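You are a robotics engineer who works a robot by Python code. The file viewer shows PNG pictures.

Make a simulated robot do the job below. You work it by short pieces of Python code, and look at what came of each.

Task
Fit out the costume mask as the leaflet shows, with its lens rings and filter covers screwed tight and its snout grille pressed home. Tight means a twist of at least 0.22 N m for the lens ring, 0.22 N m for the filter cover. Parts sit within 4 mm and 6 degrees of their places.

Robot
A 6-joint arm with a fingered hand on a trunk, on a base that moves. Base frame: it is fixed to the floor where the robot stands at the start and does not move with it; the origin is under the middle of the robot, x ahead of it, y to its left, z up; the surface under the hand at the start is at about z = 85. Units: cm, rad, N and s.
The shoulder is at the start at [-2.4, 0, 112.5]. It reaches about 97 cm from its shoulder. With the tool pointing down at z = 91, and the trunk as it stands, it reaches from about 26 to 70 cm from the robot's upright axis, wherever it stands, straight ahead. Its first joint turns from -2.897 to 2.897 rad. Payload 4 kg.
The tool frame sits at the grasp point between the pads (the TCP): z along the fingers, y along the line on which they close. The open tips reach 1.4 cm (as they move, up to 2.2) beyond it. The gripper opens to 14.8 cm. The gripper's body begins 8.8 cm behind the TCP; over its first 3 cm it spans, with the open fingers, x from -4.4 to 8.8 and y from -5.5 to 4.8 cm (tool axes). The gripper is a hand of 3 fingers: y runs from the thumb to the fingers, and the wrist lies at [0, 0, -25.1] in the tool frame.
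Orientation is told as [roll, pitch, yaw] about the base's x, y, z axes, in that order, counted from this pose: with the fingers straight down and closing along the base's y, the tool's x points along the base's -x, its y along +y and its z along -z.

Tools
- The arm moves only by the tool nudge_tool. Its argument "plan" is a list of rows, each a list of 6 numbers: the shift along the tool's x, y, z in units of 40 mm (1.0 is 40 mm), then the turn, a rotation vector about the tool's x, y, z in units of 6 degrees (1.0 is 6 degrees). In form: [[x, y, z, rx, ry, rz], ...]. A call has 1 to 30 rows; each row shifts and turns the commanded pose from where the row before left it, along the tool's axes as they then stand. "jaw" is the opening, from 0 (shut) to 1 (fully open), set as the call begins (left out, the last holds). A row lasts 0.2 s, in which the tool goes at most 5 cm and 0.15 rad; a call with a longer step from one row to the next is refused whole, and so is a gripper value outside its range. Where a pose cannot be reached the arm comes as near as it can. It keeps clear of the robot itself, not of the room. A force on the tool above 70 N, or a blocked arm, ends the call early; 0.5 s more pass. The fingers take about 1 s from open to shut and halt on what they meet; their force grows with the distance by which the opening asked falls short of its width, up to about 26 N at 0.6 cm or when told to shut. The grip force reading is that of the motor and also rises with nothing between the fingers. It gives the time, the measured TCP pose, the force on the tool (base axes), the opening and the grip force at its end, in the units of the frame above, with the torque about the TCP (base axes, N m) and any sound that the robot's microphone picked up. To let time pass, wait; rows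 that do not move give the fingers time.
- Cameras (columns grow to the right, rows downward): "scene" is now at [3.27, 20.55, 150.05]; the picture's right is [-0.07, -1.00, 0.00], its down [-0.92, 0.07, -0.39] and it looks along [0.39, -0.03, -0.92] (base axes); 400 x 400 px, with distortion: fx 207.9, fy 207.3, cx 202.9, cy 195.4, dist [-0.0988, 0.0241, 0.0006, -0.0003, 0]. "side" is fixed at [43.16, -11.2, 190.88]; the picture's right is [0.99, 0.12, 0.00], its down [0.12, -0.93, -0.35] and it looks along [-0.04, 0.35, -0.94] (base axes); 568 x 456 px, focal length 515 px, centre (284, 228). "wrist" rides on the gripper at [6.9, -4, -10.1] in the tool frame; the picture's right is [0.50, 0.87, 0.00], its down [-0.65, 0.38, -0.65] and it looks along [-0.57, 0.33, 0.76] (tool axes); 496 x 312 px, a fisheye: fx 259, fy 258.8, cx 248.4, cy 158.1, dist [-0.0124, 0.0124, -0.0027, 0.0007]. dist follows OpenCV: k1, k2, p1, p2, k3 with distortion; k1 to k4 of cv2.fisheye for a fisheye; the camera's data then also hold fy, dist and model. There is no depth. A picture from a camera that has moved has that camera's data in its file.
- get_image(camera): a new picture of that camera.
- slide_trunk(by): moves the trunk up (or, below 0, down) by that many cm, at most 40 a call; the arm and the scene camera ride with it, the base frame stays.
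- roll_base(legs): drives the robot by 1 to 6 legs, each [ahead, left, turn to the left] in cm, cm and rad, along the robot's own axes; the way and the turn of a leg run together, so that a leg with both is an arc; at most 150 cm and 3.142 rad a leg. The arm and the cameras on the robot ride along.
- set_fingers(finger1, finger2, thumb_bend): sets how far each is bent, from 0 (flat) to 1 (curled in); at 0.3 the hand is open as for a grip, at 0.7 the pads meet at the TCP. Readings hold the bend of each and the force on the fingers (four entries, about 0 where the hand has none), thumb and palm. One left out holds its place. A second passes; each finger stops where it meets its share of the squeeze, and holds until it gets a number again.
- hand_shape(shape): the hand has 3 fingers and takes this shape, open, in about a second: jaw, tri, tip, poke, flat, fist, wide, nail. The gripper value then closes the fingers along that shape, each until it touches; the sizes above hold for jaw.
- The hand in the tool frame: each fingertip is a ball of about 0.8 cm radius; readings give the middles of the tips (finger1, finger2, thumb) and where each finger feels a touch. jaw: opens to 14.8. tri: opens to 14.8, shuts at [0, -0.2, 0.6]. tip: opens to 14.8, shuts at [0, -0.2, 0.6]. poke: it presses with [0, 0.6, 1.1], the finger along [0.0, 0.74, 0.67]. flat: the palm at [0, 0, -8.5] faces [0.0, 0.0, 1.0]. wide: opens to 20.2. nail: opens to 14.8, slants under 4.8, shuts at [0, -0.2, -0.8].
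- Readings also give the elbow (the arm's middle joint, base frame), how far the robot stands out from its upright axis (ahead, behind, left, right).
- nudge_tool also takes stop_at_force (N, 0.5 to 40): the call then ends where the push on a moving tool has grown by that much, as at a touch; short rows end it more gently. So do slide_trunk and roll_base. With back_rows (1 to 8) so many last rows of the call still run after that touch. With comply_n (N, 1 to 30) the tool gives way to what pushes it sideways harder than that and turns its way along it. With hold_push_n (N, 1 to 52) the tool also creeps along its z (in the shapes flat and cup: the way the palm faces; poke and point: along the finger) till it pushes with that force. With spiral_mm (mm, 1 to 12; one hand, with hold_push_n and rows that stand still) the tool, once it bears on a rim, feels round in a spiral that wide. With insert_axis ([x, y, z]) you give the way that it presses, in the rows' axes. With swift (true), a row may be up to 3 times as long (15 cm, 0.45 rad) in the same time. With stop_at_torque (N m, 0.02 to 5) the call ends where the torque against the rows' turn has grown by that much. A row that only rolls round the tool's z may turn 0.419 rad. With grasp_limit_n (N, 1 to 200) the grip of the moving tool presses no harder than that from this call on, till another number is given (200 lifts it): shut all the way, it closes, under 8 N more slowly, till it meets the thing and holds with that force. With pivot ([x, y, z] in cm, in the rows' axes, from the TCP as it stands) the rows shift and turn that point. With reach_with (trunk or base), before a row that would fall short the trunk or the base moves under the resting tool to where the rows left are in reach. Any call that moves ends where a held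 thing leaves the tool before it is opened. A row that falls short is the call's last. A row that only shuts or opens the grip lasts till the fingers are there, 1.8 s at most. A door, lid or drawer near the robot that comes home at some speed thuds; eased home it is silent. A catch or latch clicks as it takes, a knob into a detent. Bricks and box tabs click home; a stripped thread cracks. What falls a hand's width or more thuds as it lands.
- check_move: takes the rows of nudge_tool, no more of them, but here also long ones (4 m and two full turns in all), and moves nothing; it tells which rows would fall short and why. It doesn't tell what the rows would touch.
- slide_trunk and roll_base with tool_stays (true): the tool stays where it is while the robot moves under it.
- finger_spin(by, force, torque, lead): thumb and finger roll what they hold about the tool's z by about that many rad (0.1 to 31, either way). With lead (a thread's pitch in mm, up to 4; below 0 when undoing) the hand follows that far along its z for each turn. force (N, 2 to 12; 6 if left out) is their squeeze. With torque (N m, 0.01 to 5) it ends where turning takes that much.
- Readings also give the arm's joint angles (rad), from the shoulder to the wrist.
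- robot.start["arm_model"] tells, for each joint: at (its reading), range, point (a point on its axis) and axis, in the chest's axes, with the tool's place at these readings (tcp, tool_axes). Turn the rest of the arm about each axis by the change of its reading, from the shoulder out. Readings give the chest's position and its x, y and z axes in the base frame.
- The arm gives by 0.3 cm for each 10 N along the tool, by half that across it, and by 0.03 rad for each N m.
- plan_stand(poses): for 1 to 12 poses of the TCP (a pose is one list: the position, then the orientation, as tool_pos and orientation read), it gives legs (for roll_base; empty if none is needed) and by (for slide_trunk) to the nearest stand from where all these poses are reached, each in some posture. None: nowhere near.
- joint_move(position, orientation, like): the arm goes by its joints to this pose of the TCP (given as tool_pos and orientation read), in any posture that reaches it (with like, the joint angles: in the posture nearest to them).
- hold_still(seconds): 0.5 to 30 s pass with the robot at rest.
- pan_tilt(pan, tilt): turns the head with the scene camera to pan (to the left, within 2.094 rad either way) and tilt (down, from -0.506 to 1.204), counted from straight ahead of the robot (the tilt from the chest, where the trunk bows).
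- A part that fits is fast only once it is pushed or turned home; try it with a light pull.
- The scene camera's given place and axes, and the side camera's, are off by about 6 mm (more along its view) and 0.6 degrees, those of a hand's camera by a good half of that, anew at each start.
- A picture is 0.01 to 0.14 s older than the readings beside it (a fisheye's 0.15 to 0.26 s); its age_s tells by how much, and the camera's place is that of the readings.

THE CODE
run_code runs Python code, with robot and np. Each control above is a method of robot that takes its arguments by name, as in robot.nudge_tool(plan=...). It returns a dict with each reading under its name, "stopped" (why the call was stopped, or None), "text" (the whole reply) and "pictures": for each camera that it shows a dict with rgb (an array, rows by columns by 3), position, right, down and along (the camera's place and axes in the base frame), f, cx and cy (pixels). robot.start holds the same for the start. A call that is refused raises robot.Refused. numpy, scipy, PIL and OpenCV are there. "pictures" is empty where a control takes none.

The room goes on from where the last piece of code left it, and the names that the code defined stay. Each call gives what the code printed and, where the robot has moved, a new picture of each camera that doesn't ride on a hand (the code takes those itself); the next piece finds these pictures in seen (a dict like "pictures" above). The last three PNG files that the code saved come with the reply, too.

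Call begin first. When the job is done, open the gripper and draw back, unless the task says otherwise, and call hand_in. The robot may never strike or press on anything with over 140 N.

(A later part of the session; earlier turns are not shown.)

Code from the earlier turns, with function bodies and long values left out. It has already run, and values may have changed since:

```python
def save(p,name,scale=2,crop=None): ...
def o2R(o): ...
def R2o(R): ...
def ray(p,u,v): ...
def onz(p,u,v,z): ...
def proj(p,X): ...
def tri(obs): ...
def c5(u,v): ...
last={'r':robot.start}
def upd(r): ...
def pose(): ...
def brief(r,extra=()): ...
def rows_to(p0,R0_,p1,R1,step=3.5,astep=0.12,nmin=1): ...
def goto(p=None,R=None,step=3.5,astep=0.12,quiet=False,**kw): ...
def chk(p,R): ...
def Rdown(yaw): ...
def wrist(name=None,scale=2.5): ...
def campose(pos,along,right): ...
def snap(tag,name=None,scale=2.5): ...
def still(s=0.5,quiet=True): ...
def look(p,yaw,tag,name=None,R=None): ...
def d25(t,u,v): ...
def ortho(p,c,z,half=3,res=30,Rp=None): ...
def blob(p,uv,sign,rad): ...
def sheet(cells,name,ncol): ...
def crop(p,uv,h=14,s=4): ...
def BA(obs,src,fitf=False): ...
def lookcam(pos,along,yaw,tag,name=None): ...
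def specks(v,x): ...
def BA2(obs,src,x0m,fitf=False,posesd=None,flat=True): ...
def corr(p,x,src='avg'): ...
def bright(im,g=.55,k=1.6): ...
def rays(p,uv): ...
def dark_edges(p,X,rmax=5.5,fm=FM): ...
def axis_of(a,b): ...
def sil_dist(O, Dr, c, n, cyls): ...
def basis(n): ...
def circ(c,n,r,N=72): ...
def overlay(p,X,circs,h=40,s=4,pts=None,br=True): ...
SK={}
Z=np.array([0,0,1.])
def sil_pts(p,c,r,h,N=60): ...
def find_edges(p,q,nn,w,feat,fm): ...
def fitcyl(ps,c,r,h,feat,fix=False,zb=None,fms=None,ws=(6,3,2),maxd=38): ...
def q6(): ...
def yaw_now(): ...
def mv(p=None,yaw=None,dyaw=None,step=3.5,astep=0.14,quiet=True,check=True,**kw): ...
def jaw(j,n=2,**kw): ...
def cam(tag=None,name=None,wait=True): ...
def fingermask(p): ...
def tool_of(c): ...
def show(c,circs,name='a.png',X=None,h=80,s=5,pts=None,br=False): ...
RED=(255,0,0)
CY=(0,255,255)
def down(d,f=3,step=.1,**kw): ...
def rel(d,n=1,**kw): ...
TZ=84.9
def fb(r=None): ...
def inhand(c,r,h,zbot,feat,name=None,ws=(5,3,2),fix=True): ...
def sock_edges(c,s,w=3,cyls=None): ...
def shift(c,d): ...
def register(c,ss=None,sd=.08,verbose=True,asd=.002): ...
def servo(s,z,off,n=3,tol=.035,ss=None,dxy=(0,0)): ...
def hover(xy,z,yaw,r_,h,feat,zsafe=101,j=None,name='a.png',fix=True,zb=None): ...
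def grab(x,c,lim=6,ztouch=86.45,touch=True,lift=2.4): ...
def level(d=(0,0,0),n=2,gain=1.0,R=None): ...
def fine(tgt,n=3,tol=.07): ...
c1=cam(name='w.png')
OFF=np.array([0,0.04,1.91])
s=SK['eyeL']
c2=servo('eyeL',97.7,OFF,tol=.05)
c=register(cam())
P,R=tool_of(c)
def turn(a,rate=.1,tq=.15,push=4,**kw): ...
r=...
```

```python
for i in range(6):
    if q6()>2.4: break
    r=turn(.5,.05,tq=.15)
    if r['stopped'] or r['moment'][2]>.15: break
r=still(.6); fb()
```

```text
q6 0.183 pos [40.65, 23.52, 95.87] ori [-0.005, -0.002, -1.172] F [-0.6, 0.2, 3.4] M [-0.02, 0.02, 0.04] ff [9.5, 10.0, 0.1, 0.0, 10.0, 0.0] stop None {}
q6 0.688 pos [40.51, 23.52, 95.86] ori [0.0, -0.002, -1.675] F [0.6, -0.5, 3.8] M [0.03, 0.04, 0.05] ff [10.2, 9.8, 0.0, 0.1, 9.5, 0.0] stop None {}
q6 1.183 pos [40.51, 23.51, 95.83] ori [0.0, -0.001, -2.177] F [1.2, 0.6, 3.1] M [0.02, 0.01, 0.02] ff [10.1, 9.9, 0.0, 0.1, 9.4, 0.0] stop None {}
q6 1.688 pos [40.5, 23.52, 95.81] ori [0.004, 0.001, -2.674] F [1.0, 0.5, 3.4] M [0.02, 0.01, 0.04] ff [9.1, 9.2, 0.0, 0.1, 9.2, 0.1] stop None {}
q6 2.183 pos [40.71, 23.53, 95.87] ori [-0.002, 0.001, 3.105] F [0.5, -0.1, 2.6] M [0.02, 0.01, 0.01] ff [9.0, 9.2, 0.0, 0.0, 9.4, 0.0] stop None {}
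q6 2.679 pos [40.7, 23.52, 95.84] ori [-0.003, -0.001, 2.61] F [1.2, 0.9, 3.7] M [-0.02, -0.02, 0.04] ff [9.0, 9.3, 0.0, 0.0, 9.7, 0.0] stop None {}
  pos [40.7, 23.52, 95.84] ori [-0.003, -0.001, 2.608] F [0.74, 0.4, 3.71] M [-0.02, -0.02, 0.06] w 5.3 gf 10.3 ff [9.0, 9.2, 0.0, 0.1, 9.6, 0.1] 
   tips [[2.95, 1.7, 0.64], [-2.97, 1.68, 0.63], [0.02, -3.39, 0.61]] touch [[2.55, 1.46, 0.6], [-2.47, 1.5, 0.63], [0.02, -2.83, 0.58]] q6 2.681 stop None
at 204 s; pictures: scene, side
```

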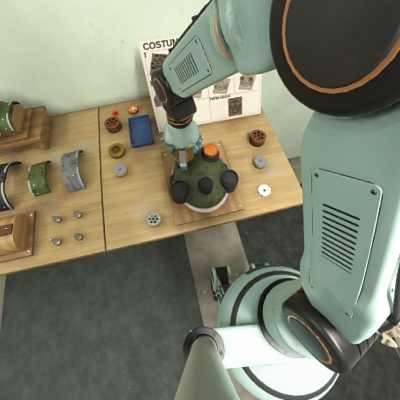

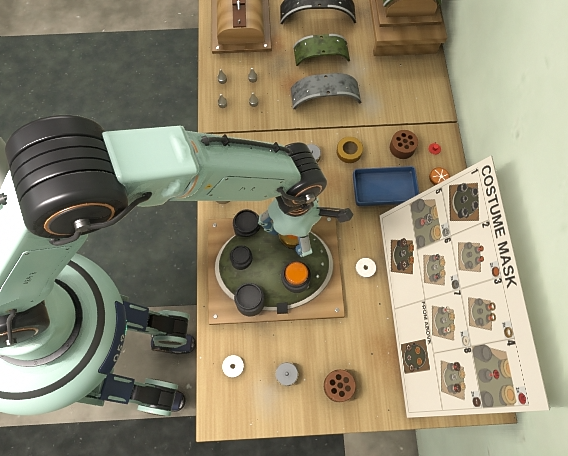

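```python
def regrip(back,j=.46,lim=10,up=.1):
    rel([0,0,up],1); jaw(j,3); fb()
    n=int(np.ceil(back/.2)); r=upd(robot.nudge_tool(plan=[[0,0,0,0,0,float(-back/n/np.radians(6))]]*n+[[0]*6])); fb()
    c=cam(); print(tool_of(c)[0]); return c
c=regrip(3.0)
c=register(c); P,R=tool_of(c); print(P)
x,E,m=fitcyl([c],s[:2],2.97,1.8,'brass',fix=True,zb=s[2]-.85); print(x,m)
show(c,[(circ(s[:3]+Z*.95,Z,2.97),RED),(circ(s[:3]-Z*.85,Z,2.97),CY)],'a.png');
```

```text
pos [40.7, 23.52, 95.84] ori [-0.003, -0.001, 2.61] F [0.12, 0.04, 0.36] M [0.0, 0.02, -0.01] w 6.79 gf 0.1 ff [0.0, 0.0, 0.0, 0.0, 0.1, 0.0] 
   tips [[3.58, 2.09, 0.61], [-3.65, 2.12, 0.55], [0.04, -4.15, 0.56]] touch None q6 2.679 stop None 
  pos [40.72, 23.51, 95.82] ori [0.004, -0.005, -0.671] F [0.6, 0.6, 0.1] M [-0.02, -0.01, 0.0] w 6.79 gf 0.0 ff [0.0, 0.0, 0.1, 0.1, 0.0, 0.0] 
   tips [[3.58, 2.09, 0.61], [-3.65, 2.12, 0.55], [0.04, -4.15, 0.56]] touch None q6 -0.319 stop None 
[40.66 23.5  95.78]
  reg [-0.05  0.04 -0.03  0.44  0.37 -0.3 ] {'snout': 10} med 0.006
[40.6  23.54 95.74]
[40.59 23.65  2.97  1.97] 0.018721008771647972
at 209 s; pictures: scene, side, a.png
```

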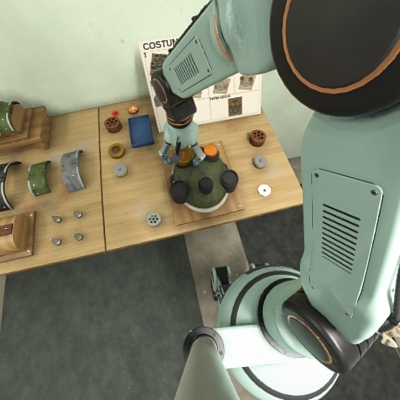

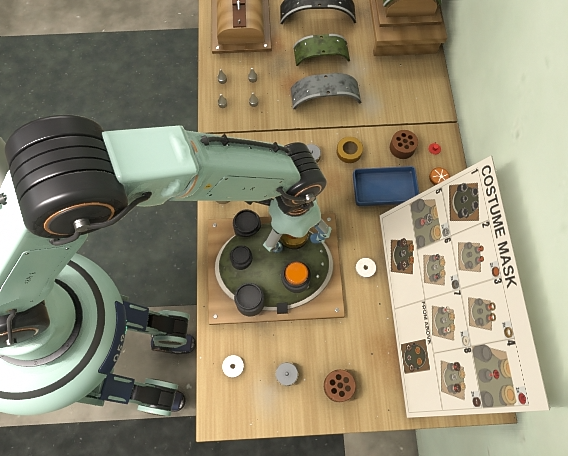

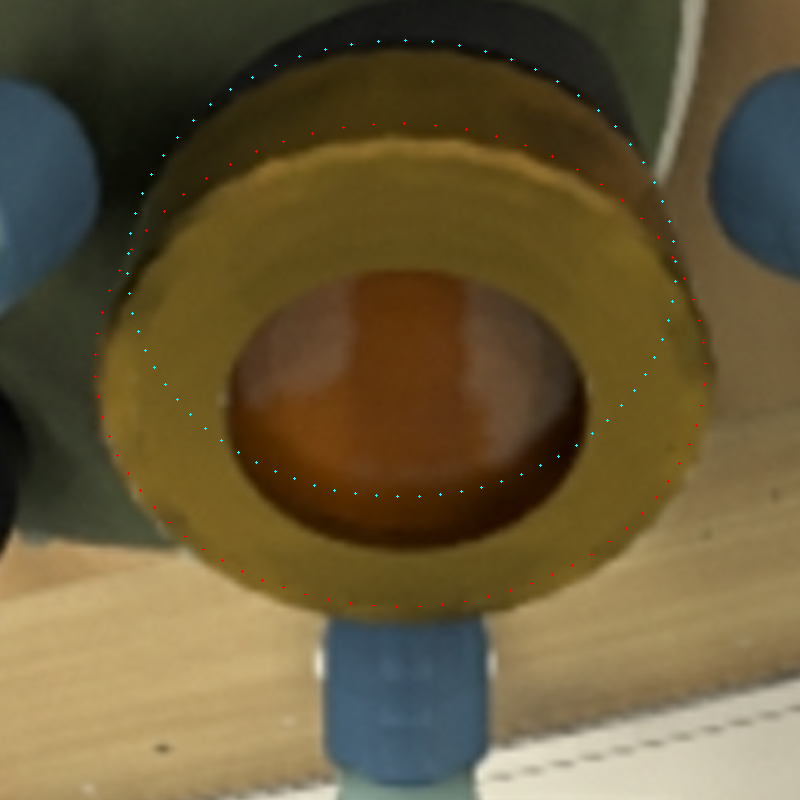

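```python
rel([-.06,.06,0],1)
jaw(0,4,grasp_limit_n=10); fb()
ca=cam(); print(tool_of(ca)[0]); 
for i in range(6):
    if q6()>2.4: break
    r=turn(.5,.05,tq=.15)
    if r['stopped'] or r['moment'][2]>.15: break
r=still(.6); fb()
cb=cam(); print(tool_of(cb)[0])
sheet([crop(c,(245,135),75,5) for c in (c1,ca,cb)],'a.png',3)
```

```text
pos [40.63, 23.45, 95.62] ori [0.002, -0.005, -0.674] F [-0.37, -0.04, 0.2] M [0.0, 0.02, 0.03] w 5.38 gf 10.3 ff [9.3, 8.2, 0.1, 0.0, 8.7, 0.1] 
   tips [[3.05, 1.62, 0.57], [-2.98, 1.8, 0.63], [0.07, -3.41, 0.58]] touch [[2.45, 1.55, 0.56], [-2.55, 1.46, 0.48], [0.14, -2.92, 0.59]] q6 -0.314 stop None 
[40.6  23.47 95.66]
q6 0.183 pos [40.65, 23.64, 95.64] ori [0.004, -0.004, -1.167] F [0.5, 0.5, 5.3] M [-0.02, 0.09, 0.04] ff [9.2, 9.2, 0.0, 0.0, 9.8, 0.0] stop None {}
q6 0.681 pos [40.66, 23.64, 95.63] ori [0.006, 0.001, -1.667] F [-0.8, -0.5, 4.3] M [-0.01, 0.04, 0.06] ff [9.0, 8.7, 0.0, 0.0, 10.1, 0.1] stop None {}
q6 1.182 pos [40.65, 23.63, 95.6] ori [0.004, 0.003, -2.171] F [-0.6, -0.7, 4.9] M [-0.05, 0.05, 0.06] ff [9.0, 8.6, 0.0, 0.1, 9.6, 0.0] stop None {}
q6 1.679 pos [40.61, 23.51, 95.55] ori [0.0, 0.003, -2.667] F [0.5, 0.4, 4.4] M [-0.05, 0.03, 0.04] ff [9.1, 8.7, 0.0, 0.0, 9.7, 0.1] stop None {}
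q6 2.178 pos [40.62, 23.5, 95.52] ori [0.001, 0.004, 3.116] F [1.5, 0.9, 4.4] M [0.03, 0.05, 0.02] ff [9.2, 8.8, 0.0, 0.0, 10.3, 0.1] stop None {}
q6 2.679 pos [40.55, 23.48, 95.51] ori [-0.001, 0.003, 2.613] F [-0.3, 0.1, 5.0] M [0.04, 0.01, 0.01] ff [9.2, 8.9, 0.0, 0.0, 10.3, 0.1] stop None {}
  pos [40.55, 23.48, 95.51] ori [-0.002, 0.002, 2.614] F [0.27, -0.09, 4.77] M [0.03, -0.01, 0.03] w 5.34 gf 10.1 ff [9.1, 8.9, 0.0, 0.0, 10.3, 0.1] 
   tips [[3.05, 1.62, 0.57], [-2.97, 1.72, 0.51], [0.06, -3.45, 0.64]] touch [[2.46, 1.49, 0.58], [-2.69, 1.48, 0.43], [0.14, -2.93, 0.57]] q6 2.681 stop None 
[40.54 23.48 95.47]
at 227 s; pictures: scene, side
```

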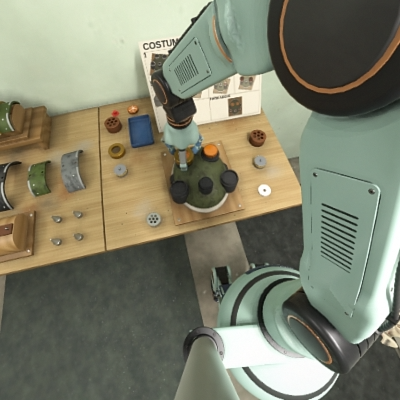

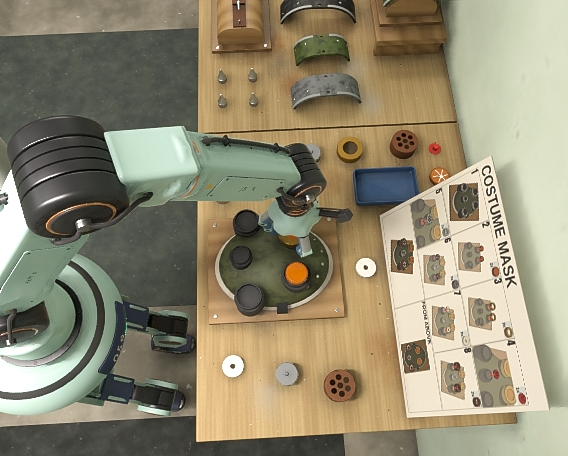

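```python
sheet([crop(c_,(245,135),75,4) for c_ in (c1,ca,cb)],'b.png',3)
for c_ in (ca,cb):
    q=register(c_); x,E,m=fitcyl([q],s[:2],2.97,1.8,'brass',fix=True,zb=s[2]-.85); print(x,m)
```

```text
reg [-0.03  0.02 -0.02  0.24  0.22 -0.17] {'snout': 11} med 0.008
[40.61 23.6   3.02  1.8 ] 0.02264154533863967
  reg [ 0.02  0.02 -0.03  0.13 -0.49 -0.26] {'filL': 10} med 0.018
[40.65 23.42  2.98  1.8 ] 0.01758958551855357
at 227 s; pictures: b.png
```

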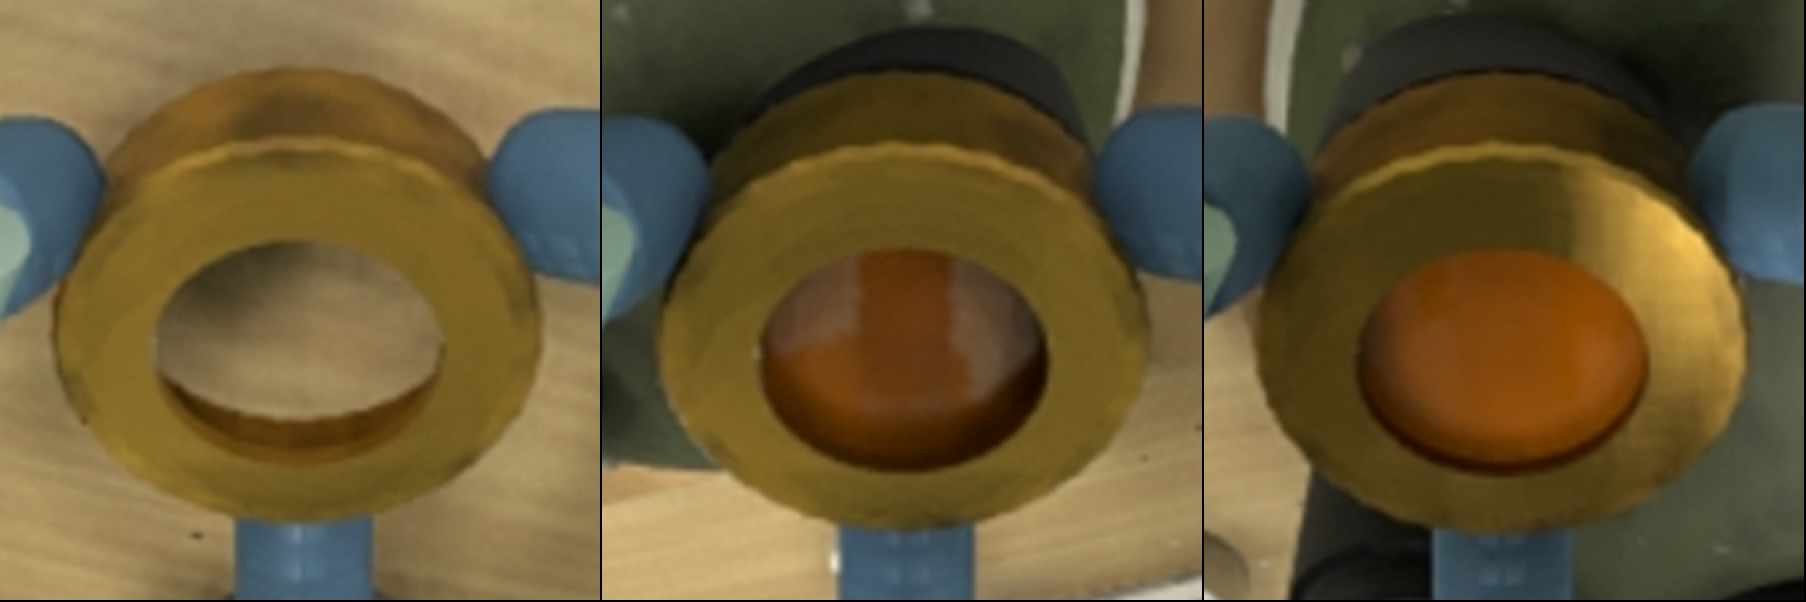

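```python
c=regrip(3.0,up=.2)
jaw(0,4,grasp_limit_n=10); fb()
for i in range(6):
    if q6()>2.4: break
    r=turn(.5,.04,tq=.15,push=3)
    if r['stopped'] or r['moment'][2]>.15: break
r=still(.6); fb()
```

```text
pos [40.55, 23.48, 95.55] ori [0.001, 0.004, 2.614] F [0.09, -0.17, 0.03] M [0.02, 0.01, -0.03] w 6.79 gf 0.0 ff [0.0, 0.0, 0.1, 0.0, 0.0, 0.1] 
   tips [[3.66, 2.02, 0.61], [-3.65, 2.11, 0.61], [-0.03, -4.22, 0.62]] touch None q6 2.681 stop None 
  pos [40.46, 23.54, 95.67] ori [0.001, 0.0, -0.664] F [-0.4, 0.0, 0.4] M [0.0, 0.0, 0.03] w 6.79 gf 0.0 ff [0.1, 0.1, 0.0, 0.0, 0.0, 0.0] 
   tips [[3.6, 2.08, 0.58], [-3.57, 2.07, 0.53], [-0.03, -4.22, 0.62]] touch None q6 -0.328 stop None 
[40.51 23.56 95.61]
  pos [40.46, 23.55, 95.62] ori [0.0, 0.0, -0.667] F [-0.27, -0.03, 0.08] M [-0.03, -0.02, 0.01] w 5.64 gf 9.6 ff [8.5, 8.4, 0.0, 0.1, 8.1, 0.1] 
   tips [[2.99, 1.81, 0.57], [-3.08, 1.82, 0.53], [-0.04, -3.46, 0.59]] touch [[2.46, 1.59, 0.57], [-2.62, 1.57, 0.47], [0.0, -2.98, 0.6]] q6 -0.321 stop None 
q6 0.180 pos [40.47, 23.63, 95.48] ori [0.002, -0.003, -1.162] F [0.3, 1.3, 2.6] M [-0.02, -0.01, 0.03] ff [9.5, 9.2, 0.1, 0.0, 8.0, 0.1] stop None {}
q6 0.677 pos [40.49, 23.64, 95.46] ori [0.004, 0.003, -1.662] F [-0.2, 2.3, 3.0] M [0.0, -0.04, 0.14] ff [10.4, 8.3, 0.1, 0.0, 8.1, 0.1] stop None {}
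q6 0.901 pos [40.46, 23.51, 95.47] ori [0.0, -0.001, -1.892] F [0.6, 1.2, 0.9] M [-0.03, 0.03, 0.19] ff [7.6, 8.7, 0.0, 0.0, 8.3, 0.0] stop stopped in row 7: the torque grew by the amount asked; the commanded pose is now the measured one {'stopped in row 7': 'the torque grew by the amount asked; the commanded pose is now the measured one'}
  pos [40.47, 23.51, 95.47] ori [0.0, -0.001, -1.894] F [0.5, 0.85, 0.26] M [-0.03, 0.07, 0.21] w 5.57 gf 9.5 ff [7.6, 8.6, 0.0, 0.1, 8.3, 0.0] 
   tips [[2.97, 1.89, 0.53], [-3.06, 1.84, 0.49], [-0.01, -3.42, 0.54]] touch [[2.51, 1.56, 0.52], [-2.49, 1.56, 0.54], [-0.11, -2.86, 0.39]] q6 0.901 stop None
at 243 s; pictures: scene, side
```

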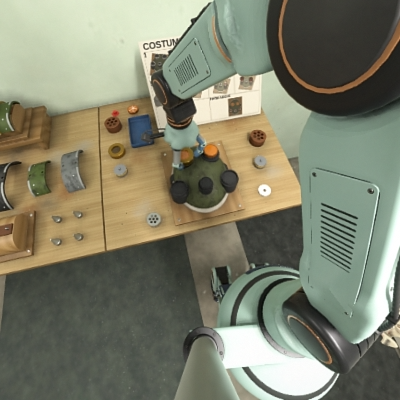

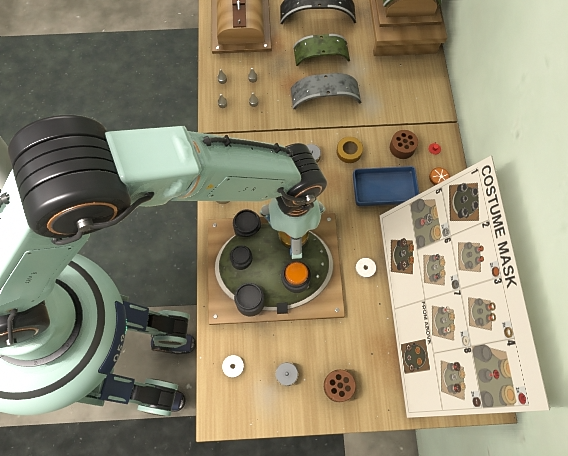

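```python
def mz(n=4):
    v=[still(.5)['moment'][2] for i in range(n)]; return float(np.mean(v))
def tighten(goal=.33,da=.04,nmax=14):
    for i in range(nmax):
        r=upd(robot.nudge_tool(plan=[[0,0,0,0,0,float(da/2/np.radians(6))]]*2+[[0]*6])); m0=r['moment'][2]
        m=(mz(2)*2+m0)/3; r=last['r']
        print('q6 %.3f Mz %.3f'%(q6(),m),r['tool_pos'],r['mean force'],r['finger forces'],[k for k in r if 'sound' in k or 'heard' in k], r['stopped'])
        if m>=goal or q6()>2.9: break
    return m
jaw(0,2,grasp_limit_n=14); print(mz(3))
tighten(); print(last['r']['text'])
```

```text
0.20000000000000004
q6 0.939 Mz 0.300 [40.62, 23.44, 95.31] [0.98, -0.2, 0.04] [11.6, 10.3, 0.0, 0.1, 11.7, 0.0] [] None
q6 0.983 Mz 0.340 [40.57, 23.45, 95.33] [2.94, -0.86, 0.02] [13.1, 10.5, 0.0, 0.0, 11.0, 0.0] [] None
time_s: 248.9
tool_pos: [40.57, 23.45, 95.33]
orientation: [-0.001, 0.001, -1.971]
force: [3.5, -1.2, 0.2]
mean force: [2.94, -0.86, 0.02]
moment: [-0.03, -0.01, 0.32]
width: 5.55
grip_force: 13.6
shape: tri
bend: [0.56, 0.56, 0.55]
finger forces: [13.1, 10.5, 0.0, 0.0, 11.0, 0.0]
fingertips: [[2.97, 1.73, 0.49], [-3.09, 1.68, 0.48], [-0.02, -3.42, 0.54]]
touch: [[2.58, 1.4, 0.48], [-2.53, 1.52, 0.46], [-0.11, -2.91, 0.52]]
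joint angles: [-0.517, 0.419, 0.0, 1.845, -0.096, 0.764, 0.983]
elbow: [17.9, 9.11, 142.85]
trunk travel left (down, up): [-27.5, 4.2]
robot x, y, heading: [-0.1, -0.01, 0.003]
stands out: [46.9, 27.8, 34.3, 26.0]
chest position: [-5.43, 0.02, 112.87]
chest axes: [[0.9912, 0.0, -0.1325], [0.0, 1.0, 0.0001], [0.1325, -0.0001, 0.9912]]
head pan, tilt: [-0.073, 1.169]
at 249 s; pictures: scene, side
```

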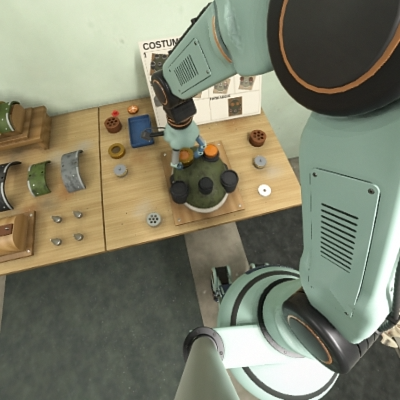

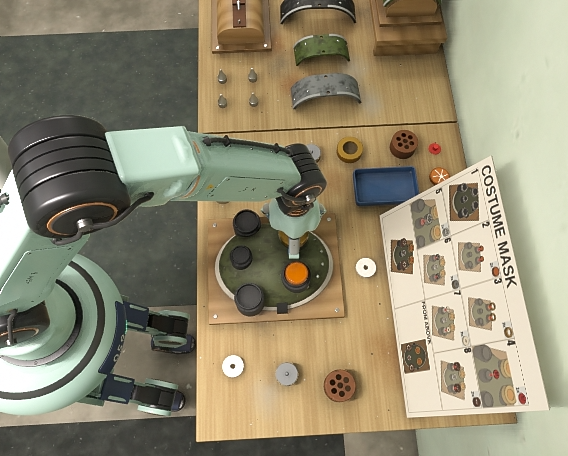

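```python
upd(robot.nudge_tool(plan=[[0,0,0,0,0,-.2]])); jaw(.46,3); fb()
rel([0,0,5],3); c=register(cam()); im=show(c,[(circ(s[:3]+Z*.9,Z,2.97),RED),(circ(s[:3]-Z*.9,Z,2.97),CY)],'b.png',h=110,s=4)
x,c=hover([50.76,48.65],90.5,-0.6,2.97,1.8,'brass',j=.49,name='c.png'); print(q6())
```

```text
pos [40.57, 23.45, 95.33] ori [0.0, 0.0, -1.966] F [0.36, -0.15, 0.2] M [0.0, 0.04, -0.03] w 6.9 gf 0.1 ff [0.1, 0.0, 0.0, 0.0, 0.0, 0.1] 
   tips [[3.62, 2.08, 0.63], [-3.68, 2.15, 0.49], [-0.04, -4.17, 0.63]] touch None q6 0.974 stop None 
  reg [-0.03  0.07 -0.02  0.26 -0.03 -0.63] {'snout': 15, 'filL': 29, 'filR': 26} med 0.020
Traceback (most recent call last):
  File "code43", line 4, in <module>
    x,c=hover([50.76,48.65],90.5,-0.6,2.97,1.8,'brass',j=.49,name='c.png'); print(q6())
        ~~~~~^^^^^^^^^^^^^^^^^^^^^^^^^^^^^^^^^^^^^^^^^^^^^^^^^^^^^^^^^^^^^
  File "code27", line 5, in hover
    mv([xy[0],xy[1],zsafe],yaw,**({} if j is None else {'jaw':j}))
    ~~^^^^^^^^^^^^^^^^^^^^^^^^^^^^^^^^^^^^^^^^^^^^^^^^^^^^^^^^^^^^
  File "code19", line 24, in mv
    if 'every row' not in t: raise Exception(t)
                             ^^^^^^^^^^^^^^^^^^
Exception: would fall short: row 10 (row 10: the arm is stretched; short by 1.0 cm and 0.052 rad; no clear posture reaches the last pose from here; it does with the base 10.0 cm ahead and 0.0 to the left; it does with the tool turned by [0.209, -0.14, 0.0] rad about the base axes; with reach_with the robot looks for a place from which the rows are in reach)
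fingertips at the last pose, as now bent (base frame): [[48.8, 52.5, 100.3], [54.8, 48.4, 100.4], [48.2, 45.2, 100.3]]
at 253 s; pictures: scene, side, b.png
```

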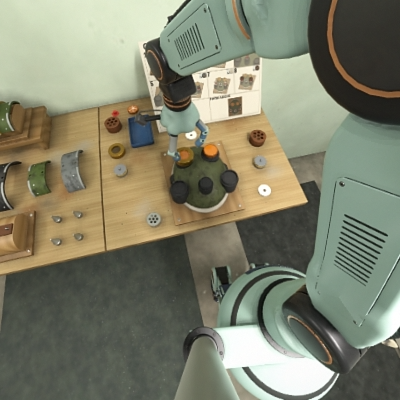

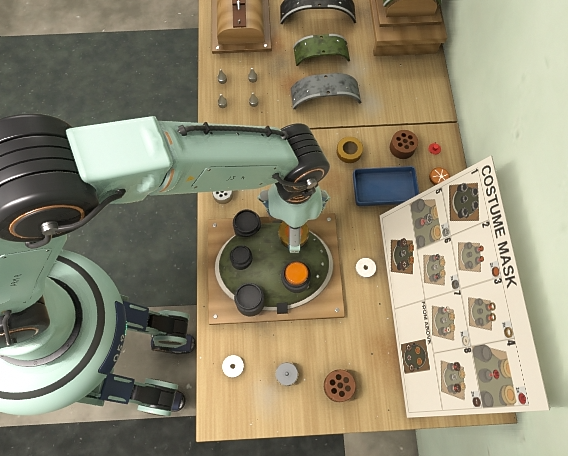

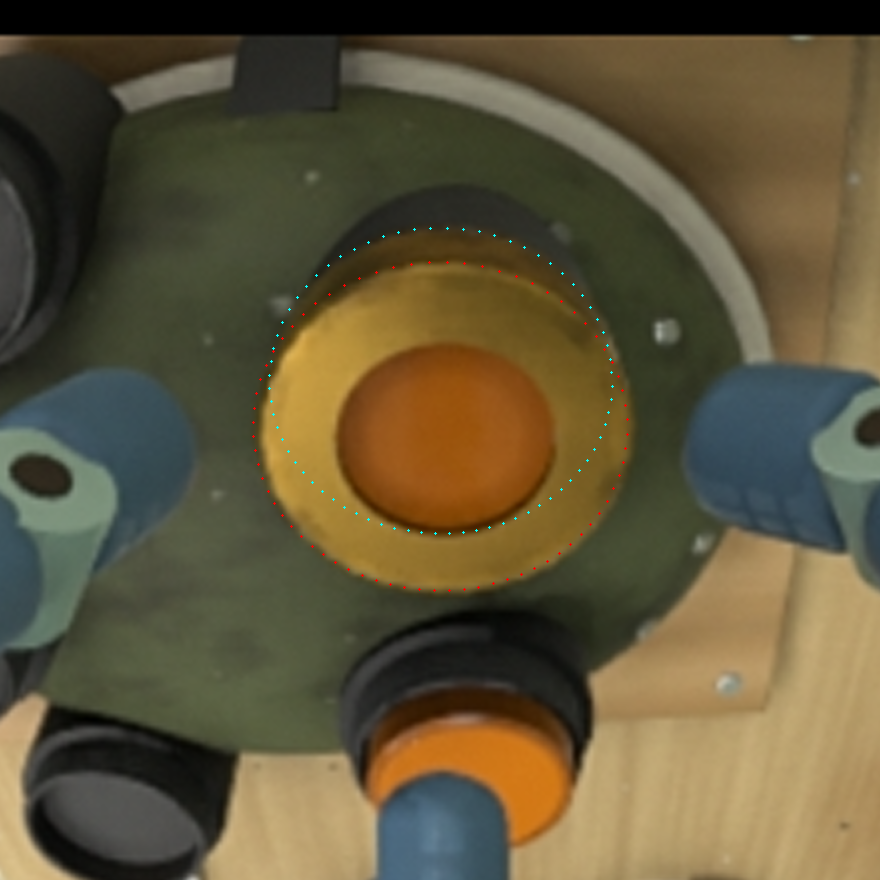

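```python
mv([46,42,100],-0.6,jaw=.49); mv([50.76,48.65,93],-0.6)
x,c=hover([50.76,48.65],90.5,-0.6,2.97,1.8,'brass',zsafe=92,name='c.png'); print(q6(),last['r']['joint angles']); save(c,'w.png',2.5)
```

```text
fit [50.87 48.71  2.97  1.8 ] 0.016 59 tool [50.84 48.64 90.53] [50.78, 48.63, 90.49]
-0.213 [-0.749, 1.244, 0.0, 0.387, -0.093, 1.412, -0.213]
at 259 s; pictures: scene, side, c.png, w.png
```

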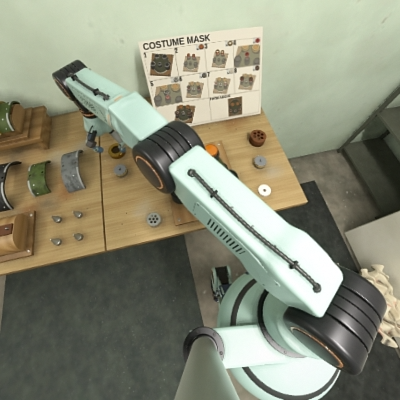

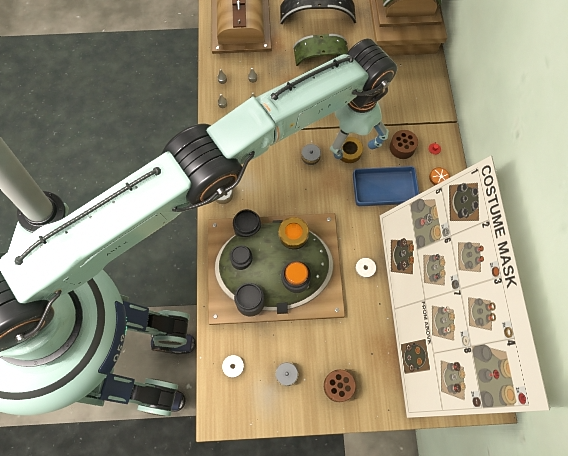

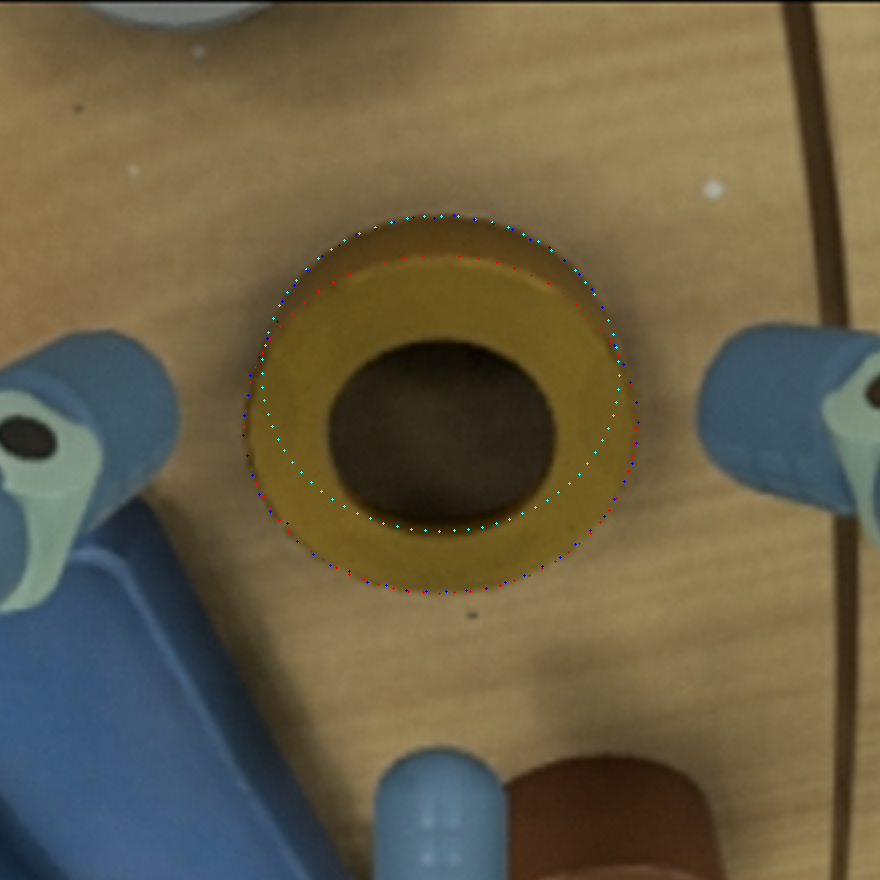

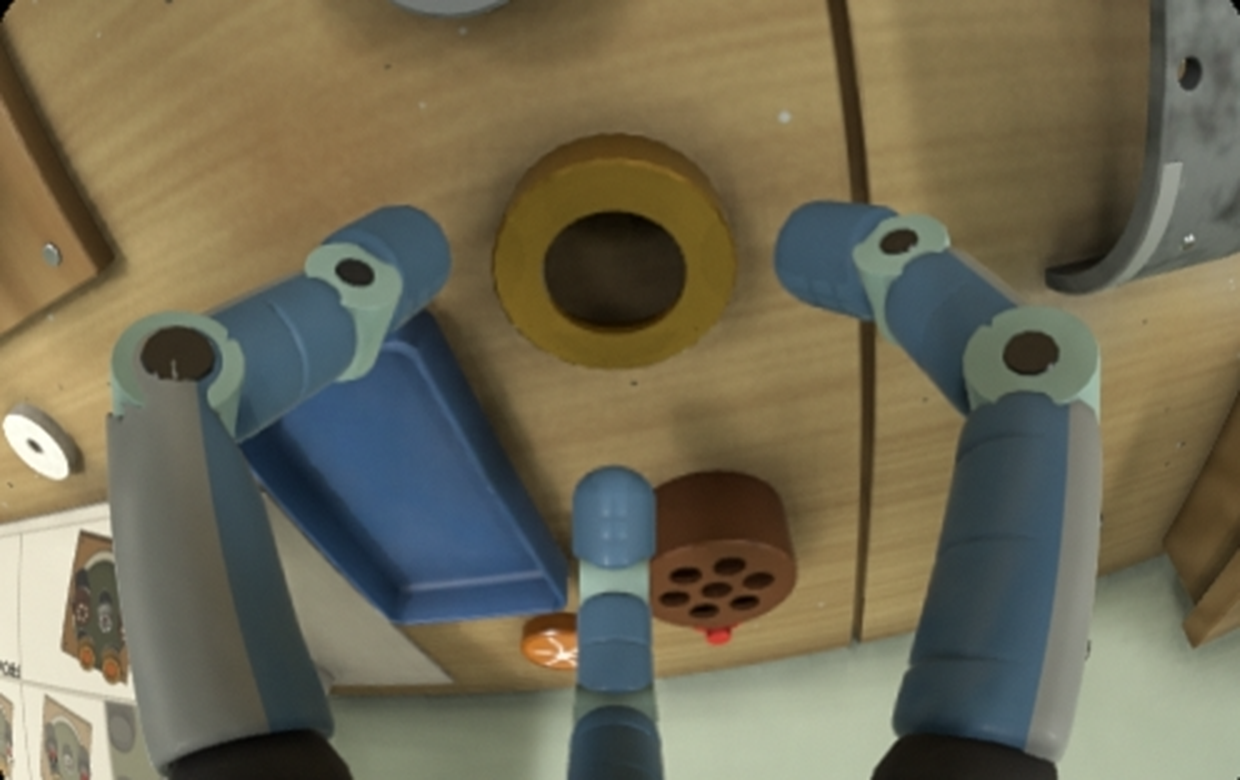

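```python
def fine(tgt,n=2,tol=.1):
    for i in range(n+1):
        c=cam(); P,R=tool_of(c); P[2]=(P[2]+.1+last['r']['tool_pos'][2])/2; e=np.array(tgt)-P; o=R2o(R)
        print('  fine',P,o.round(4)*[1000,1000,1],'err',e)
        if i==n or (np.linalg.norm(e)<tol and np.hypot(o[0],o[1])<.008): return c
        level(e,max(2,int(np.linalg.norm(e))+1),.6 if np.hypot(o[0],o[1])>.006 else 0,R)
fine([50.87,48.71,86.8]); z0=last['r']['tool_pos'][2]
jaw(0,4,grasp_limit_n=10); fb()
rel([0,0,4],5); fb()
c1=cam(); OFF,xx,m,im=inhand(c1,2.97,1.8,z0-TZ,'brass',None); print(OFF,xx,z0)
```

```text
fine [50.84 48.64 90.55] [ 1.2 -2.8 -0.6] err [ 0.03  0.07 -3.75]
  fine [51.07 48.58 86.7 ] [ 1.  -2.2 -0.6] err [-0.2   0.13  0.1 ]
  fine [50.83 48.85 86.88] [ 1.  -2.2 -0.6] err [ 0.04 -0.14 -0.08]
  pos [50.76, 48.79, 86.86] ori [0.001, -0.002, -0.598] F [0.2, -0.07, 0.01] M [-0.01, 0.0, -0.01] w 5.6 gf 10.2 ff [7.8, 7.8, 0.1, 0.0, 7.9, 0.0] 
   tips [[2.89, 1.73, 0.55], [-3.12, 1.84, 0.42], [-0.01, -3.51, 0.55]] touch [[2.38, 1.48, 0.52], [-2.71, 1.5, 0.53], [0.1, -3.01, 0.54]] q6 -0.211 stop None 
  pos [50.81, 48.84, 90.92] ori [0.001, -0.002, -0.598] F [0.2, -0.4, 0.1] M [-0.02, 0.01, -0.02] w 5.6 gf 10.4 ff [7.6, 7.8, 0.0, 0.1, 7.7, 0.0] 
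   tips [[2.89, 1.73, 0.55], [-3.12, 1.84, 0.42], [-0.01, -3.51, 0.55]] touch [[2.32, 1.55, 0.49], [-2.68, 1.46, 0.53], [0.09, -3.05, 0.47]] q6 -0.213 stop None 
[-0.14  0.11  1.98] [0.14 0.11 2.97 1.8 ] 86.88
at 265 s; pictures: scene, side
```

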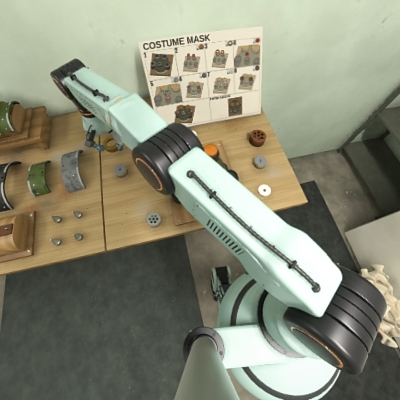

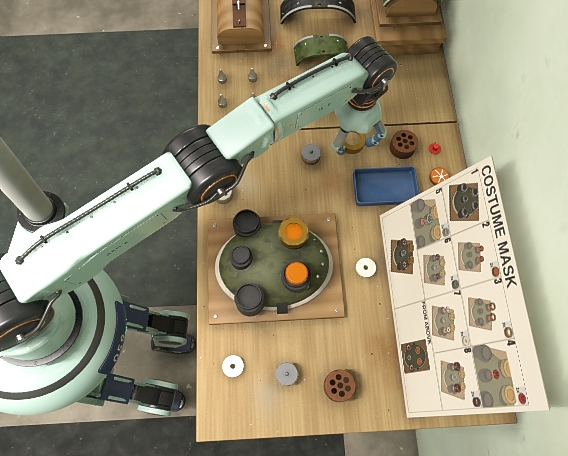

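```python
assert 5.2<last['r']['width']<6.1
s=SK['eyeR']
mv([49,46,95]); mv([46,40,101]); mv([*s[:2],101],1.55); mv([*s[:2],98.5]); print(q6())
OFF[:2]*=.5
c2=servo('eyeR',97.7,OFF,tol=.05,ss=['filL','filR','snout']); save(c2,'w.png',2.5)
im2=show(c2,[(circ(s[:3],Z,s[3]),RED),(circ(s[:3]-Z*s[5],Z,s[4]),CY),(circ(s[:3]+Z*.6,Z,2.17),(0,255,0))],None,br=True); sheet([im,im2],'d.png',2)
```

```text
-2.744
  reg [ 0.06 -0.01 -0.12 -0.83 -1.61  0.14] {'filL': 36, 'filR': 18} med 0.017
  tool [42.38 15.25 98.33] read [42.32, 15.31, 98.57] [0.0, 0.001, 1.551] err [-0.21 -0.01 -0.63]
  reg [-0.01  0.02  0.04  0.97  0.56  0.05] {'filL': 27, 'filR': 10} med 0.024
  tool [42.26 15.11 97.7 ] read [42.25, 15.02, 97.71] [0.0, 0.001, 1.551] err [-0.08  0.13  0.  ]
  reg [ 0.02  0.01 -0.02 -0.54 -0.41 -0.26] {'filL': 34, 'filR': 12, 'snout': 10} med 0.028
  tool [42.12 15.26 97.7 ] read [42.16, 15.2, 97.85] [0.0, 0.001, 1.551] err [ 0.05 -0.02  0.  ]
  reg [ 0.02  0.01 -0.03 -0.31 -0.46 -0.17] {'filL': 31, 'filR': 12, 'snout': 8} med 0.023
  tool [42.13 15.27 97.69] read [42.16, 15.2, 97.85] [0.0, 0.001, 1.551] err [ 0.04 -0.03  0.01]
at 276 s; pictures: scene, side, w.png, d.png
```

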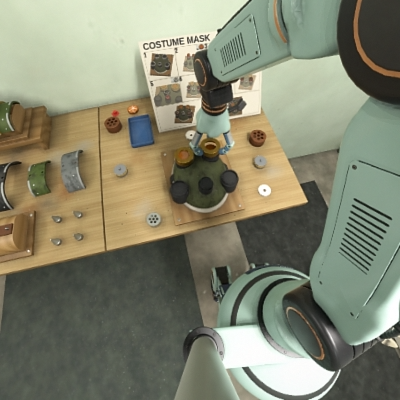

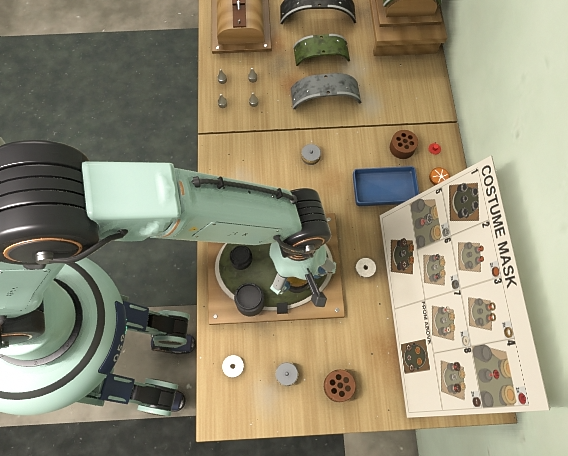

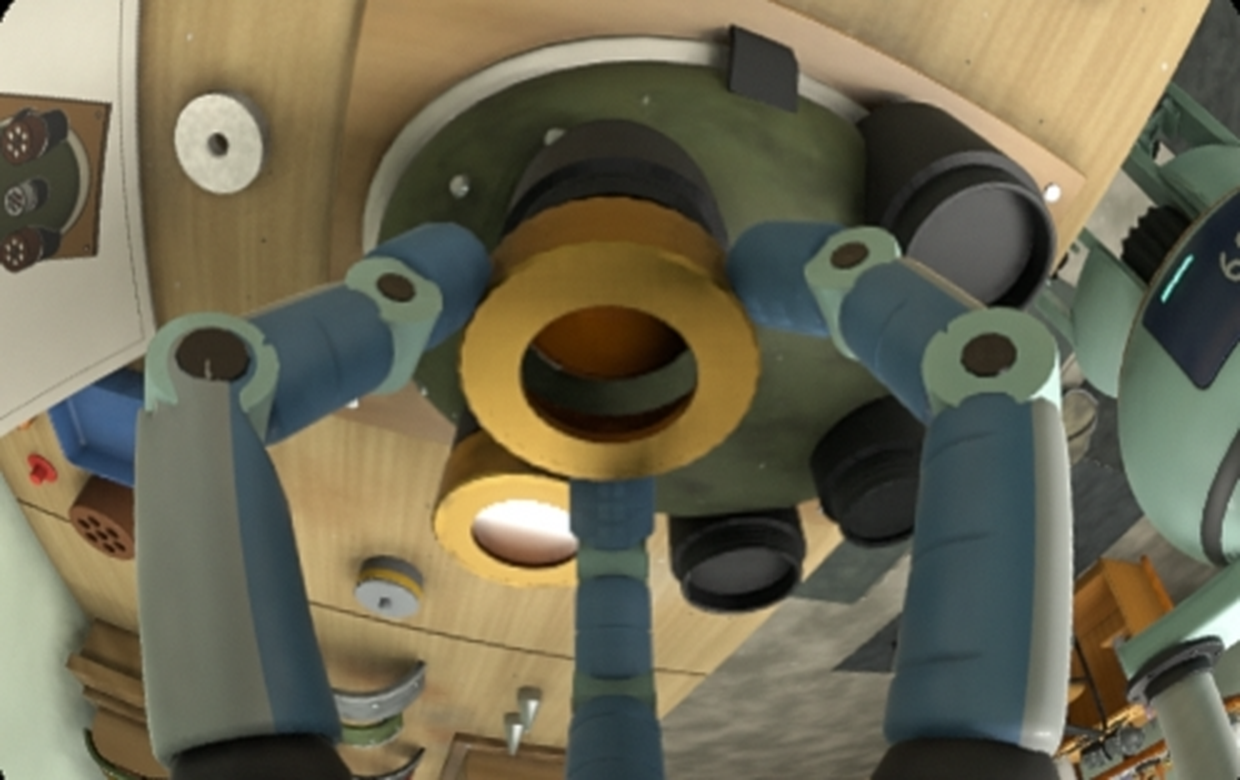

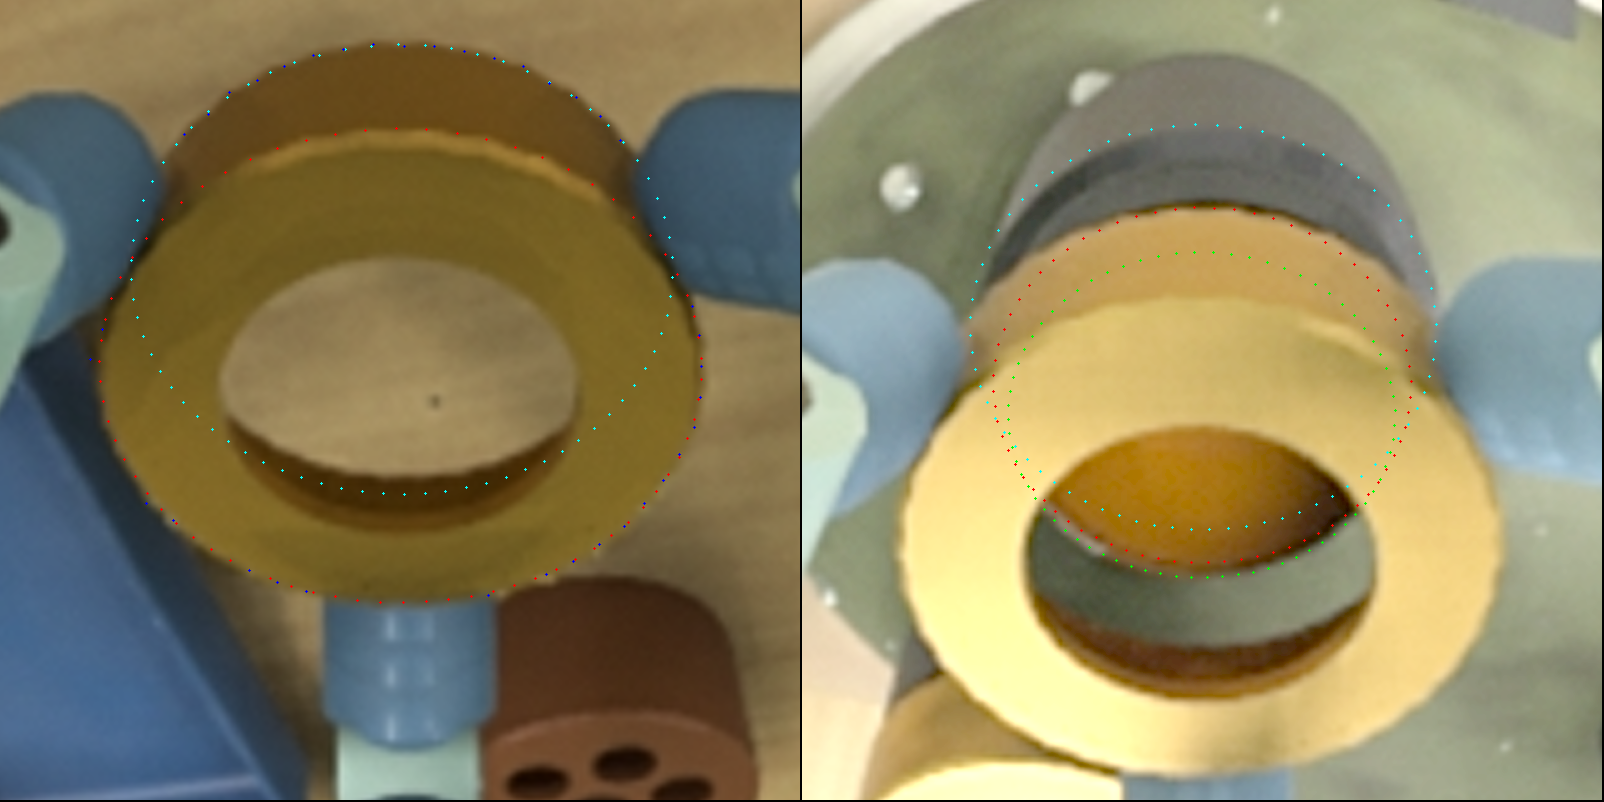

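```python
rel([.06,-.11,-.4],2)
r=down(2.2,3.0,.06); fb()
c=register(cam(),['filL','filR','snout']); P,R=tool_of(c); print(P,'ring bottom vs rim',P[2]-1.95-s[2]); fb()
show(c,[(circ(s[:3],Z,s[3]),RED),(circ(s[:3]-Z*s[5],Z,s[4]),CY)],'a.png',br=True);
if P[2]-1.95-s[2]<-.35:
    for i in range(9):
        if q6()>2.4: break
        r=turn(.6,.08,tq=.15,push=3)
        if r['stopped'] or r['moment'][2]>.15: break
```

```text
pos [42.09, 15.1, 96.19] ori [0.0, 0.001, 1.551] F [0.0, -0.1, -2.4] M [-0.03, -0.01, -0.03] w 5.57 gf 9.7 ff [6.9, 9.0, 0.1, 0.0, 8.0, 0.0] 
   tips [[3.02, 1.58, 0.58], [-3.11, 1.82, 0.44], [-0.01, -3.51, 0.51]] touch [[2.42, 1.4, 0.6], [-2.69, 1.47, 0.5], [-0.01, -2.99, 0.46]] q6 -2.738 stop stopped in row 23: the force on the tool changed by as much as was asked; the commanded pose now lies on the row's line, as far along as the tool got 
  reg [ 0.01  0.   -0.06 -1.02 -0.65 -0.2 ] {'filL': 37, 'snout': 11} med 0.023
[42.13 15.22 96.12] ring bottom vs rim -0.4045258795651563
  pos [42.09, 15.1, 96.19] ori [0.0, 0.001, 1.551] F [-0.81, 0.31, -2.36] M [0.0, -0.01, 0.0] w 5.57 gf 9.8 ff [6.9, 9.0, 0.0, 0.0, 8.0, 0.0] 
   tips [[3.02, 1.58, 0.58], [-3.11, 1.82, 0.44], [-0.01, -3.51, 0.51]] touch [[2.48, 1.4, 0.61], [-2.73, 1.46, 0.57], [0.13, -2.94, 0.48]] q6 -2.738 stop None 
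q6 -2.143 pos [42.08, 15.14, 96.14] ori [-0.002, -0.003, 0.955] F [-0.8, 1.0, 2.4] M [-0.02, 0.04, 0.04] ff [7.3, 9.3, 0.1, 0.1, 8.6, 0.0] stop None {}
q6 -1.546 pos [42.06, 15.15, 96.11] ori [0.004, -0.001, 0.352] F [-2.9, 0.4, 1.6] M [-0.02, -0.01, 0.02] ff [7.8, 9.4, 0.0, 0.0, 8.1, 0.1] stop None {}
q6 -0.939 pos [42.02, 15.15, 96.05] ori [-0.001, -0.001, -0.25] F [-3.1, 1.9, 2.0] M [0.03, 0.0, 0.02] ff [8.0, 9.2, 0.1, 0.1, 7.6, 0.0] stop None {}
q6 -0.342 pos [42.02, 15.19, 96.02] ori [0.001, 0.0, -0.847] F [-2.5, 2.7, 2.1] M [0.0, 0.01, 0.02] ff [8.3, 8.5, 0.0, 0.1, 8.2, 0.0] stop None {}
q6 0.258 pos [42.13, 15.27, 95.97] ori [0.001, 0.002, -1.451] F [-1.5, 3.8, 3.0] M [0.0, 0.02, 0.02] ff [7.7, 8.8, 0.0, 0.1, 8.9, 0.0] stop None {}
q6 0.860 pos [42.18, 15.25, 95.95] ori [0.0, 0.005, -2.051] F [0.2, 5.4, 2.8] M [0.04, 0.03, 0.04] ff [8.7, 7.5, 0.0, 0.0, 9.8, 0.1] stop None {}
q6 1.461 pos [42.09, 15.3, 95.89] ori [-0.002, 0.007, -2.652] F [1.3, 2.2, 1.9] M [-0.02, 0.01, 0.04] ff [8.2, 7.9, 0.0, 0.1, 9.7, 0.0] stop None {}
q6 2.054 pos [42.1, 15.25, 95.86] ori [-0.006, 0.002, 3.036] F [0.1, 2.9, 2.4] M [-0.03, 0.02, -0.01] ff [8.0, 8.3, 0.0, 0.0, 10.1, 0.1] stop None {}
q6 2.662 pos [42.17, 15.18, 95.93] ori [-0.004, 0.001, 2.434] F [-0.3, 1.8, 2.6] M [-0.03, 0.04, 0.04] ff [8.8, 8.7, 0.0, 0.0, 9.1, 0.0] stop None {}
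at 300 s; pictures: scene, side, a.png
```

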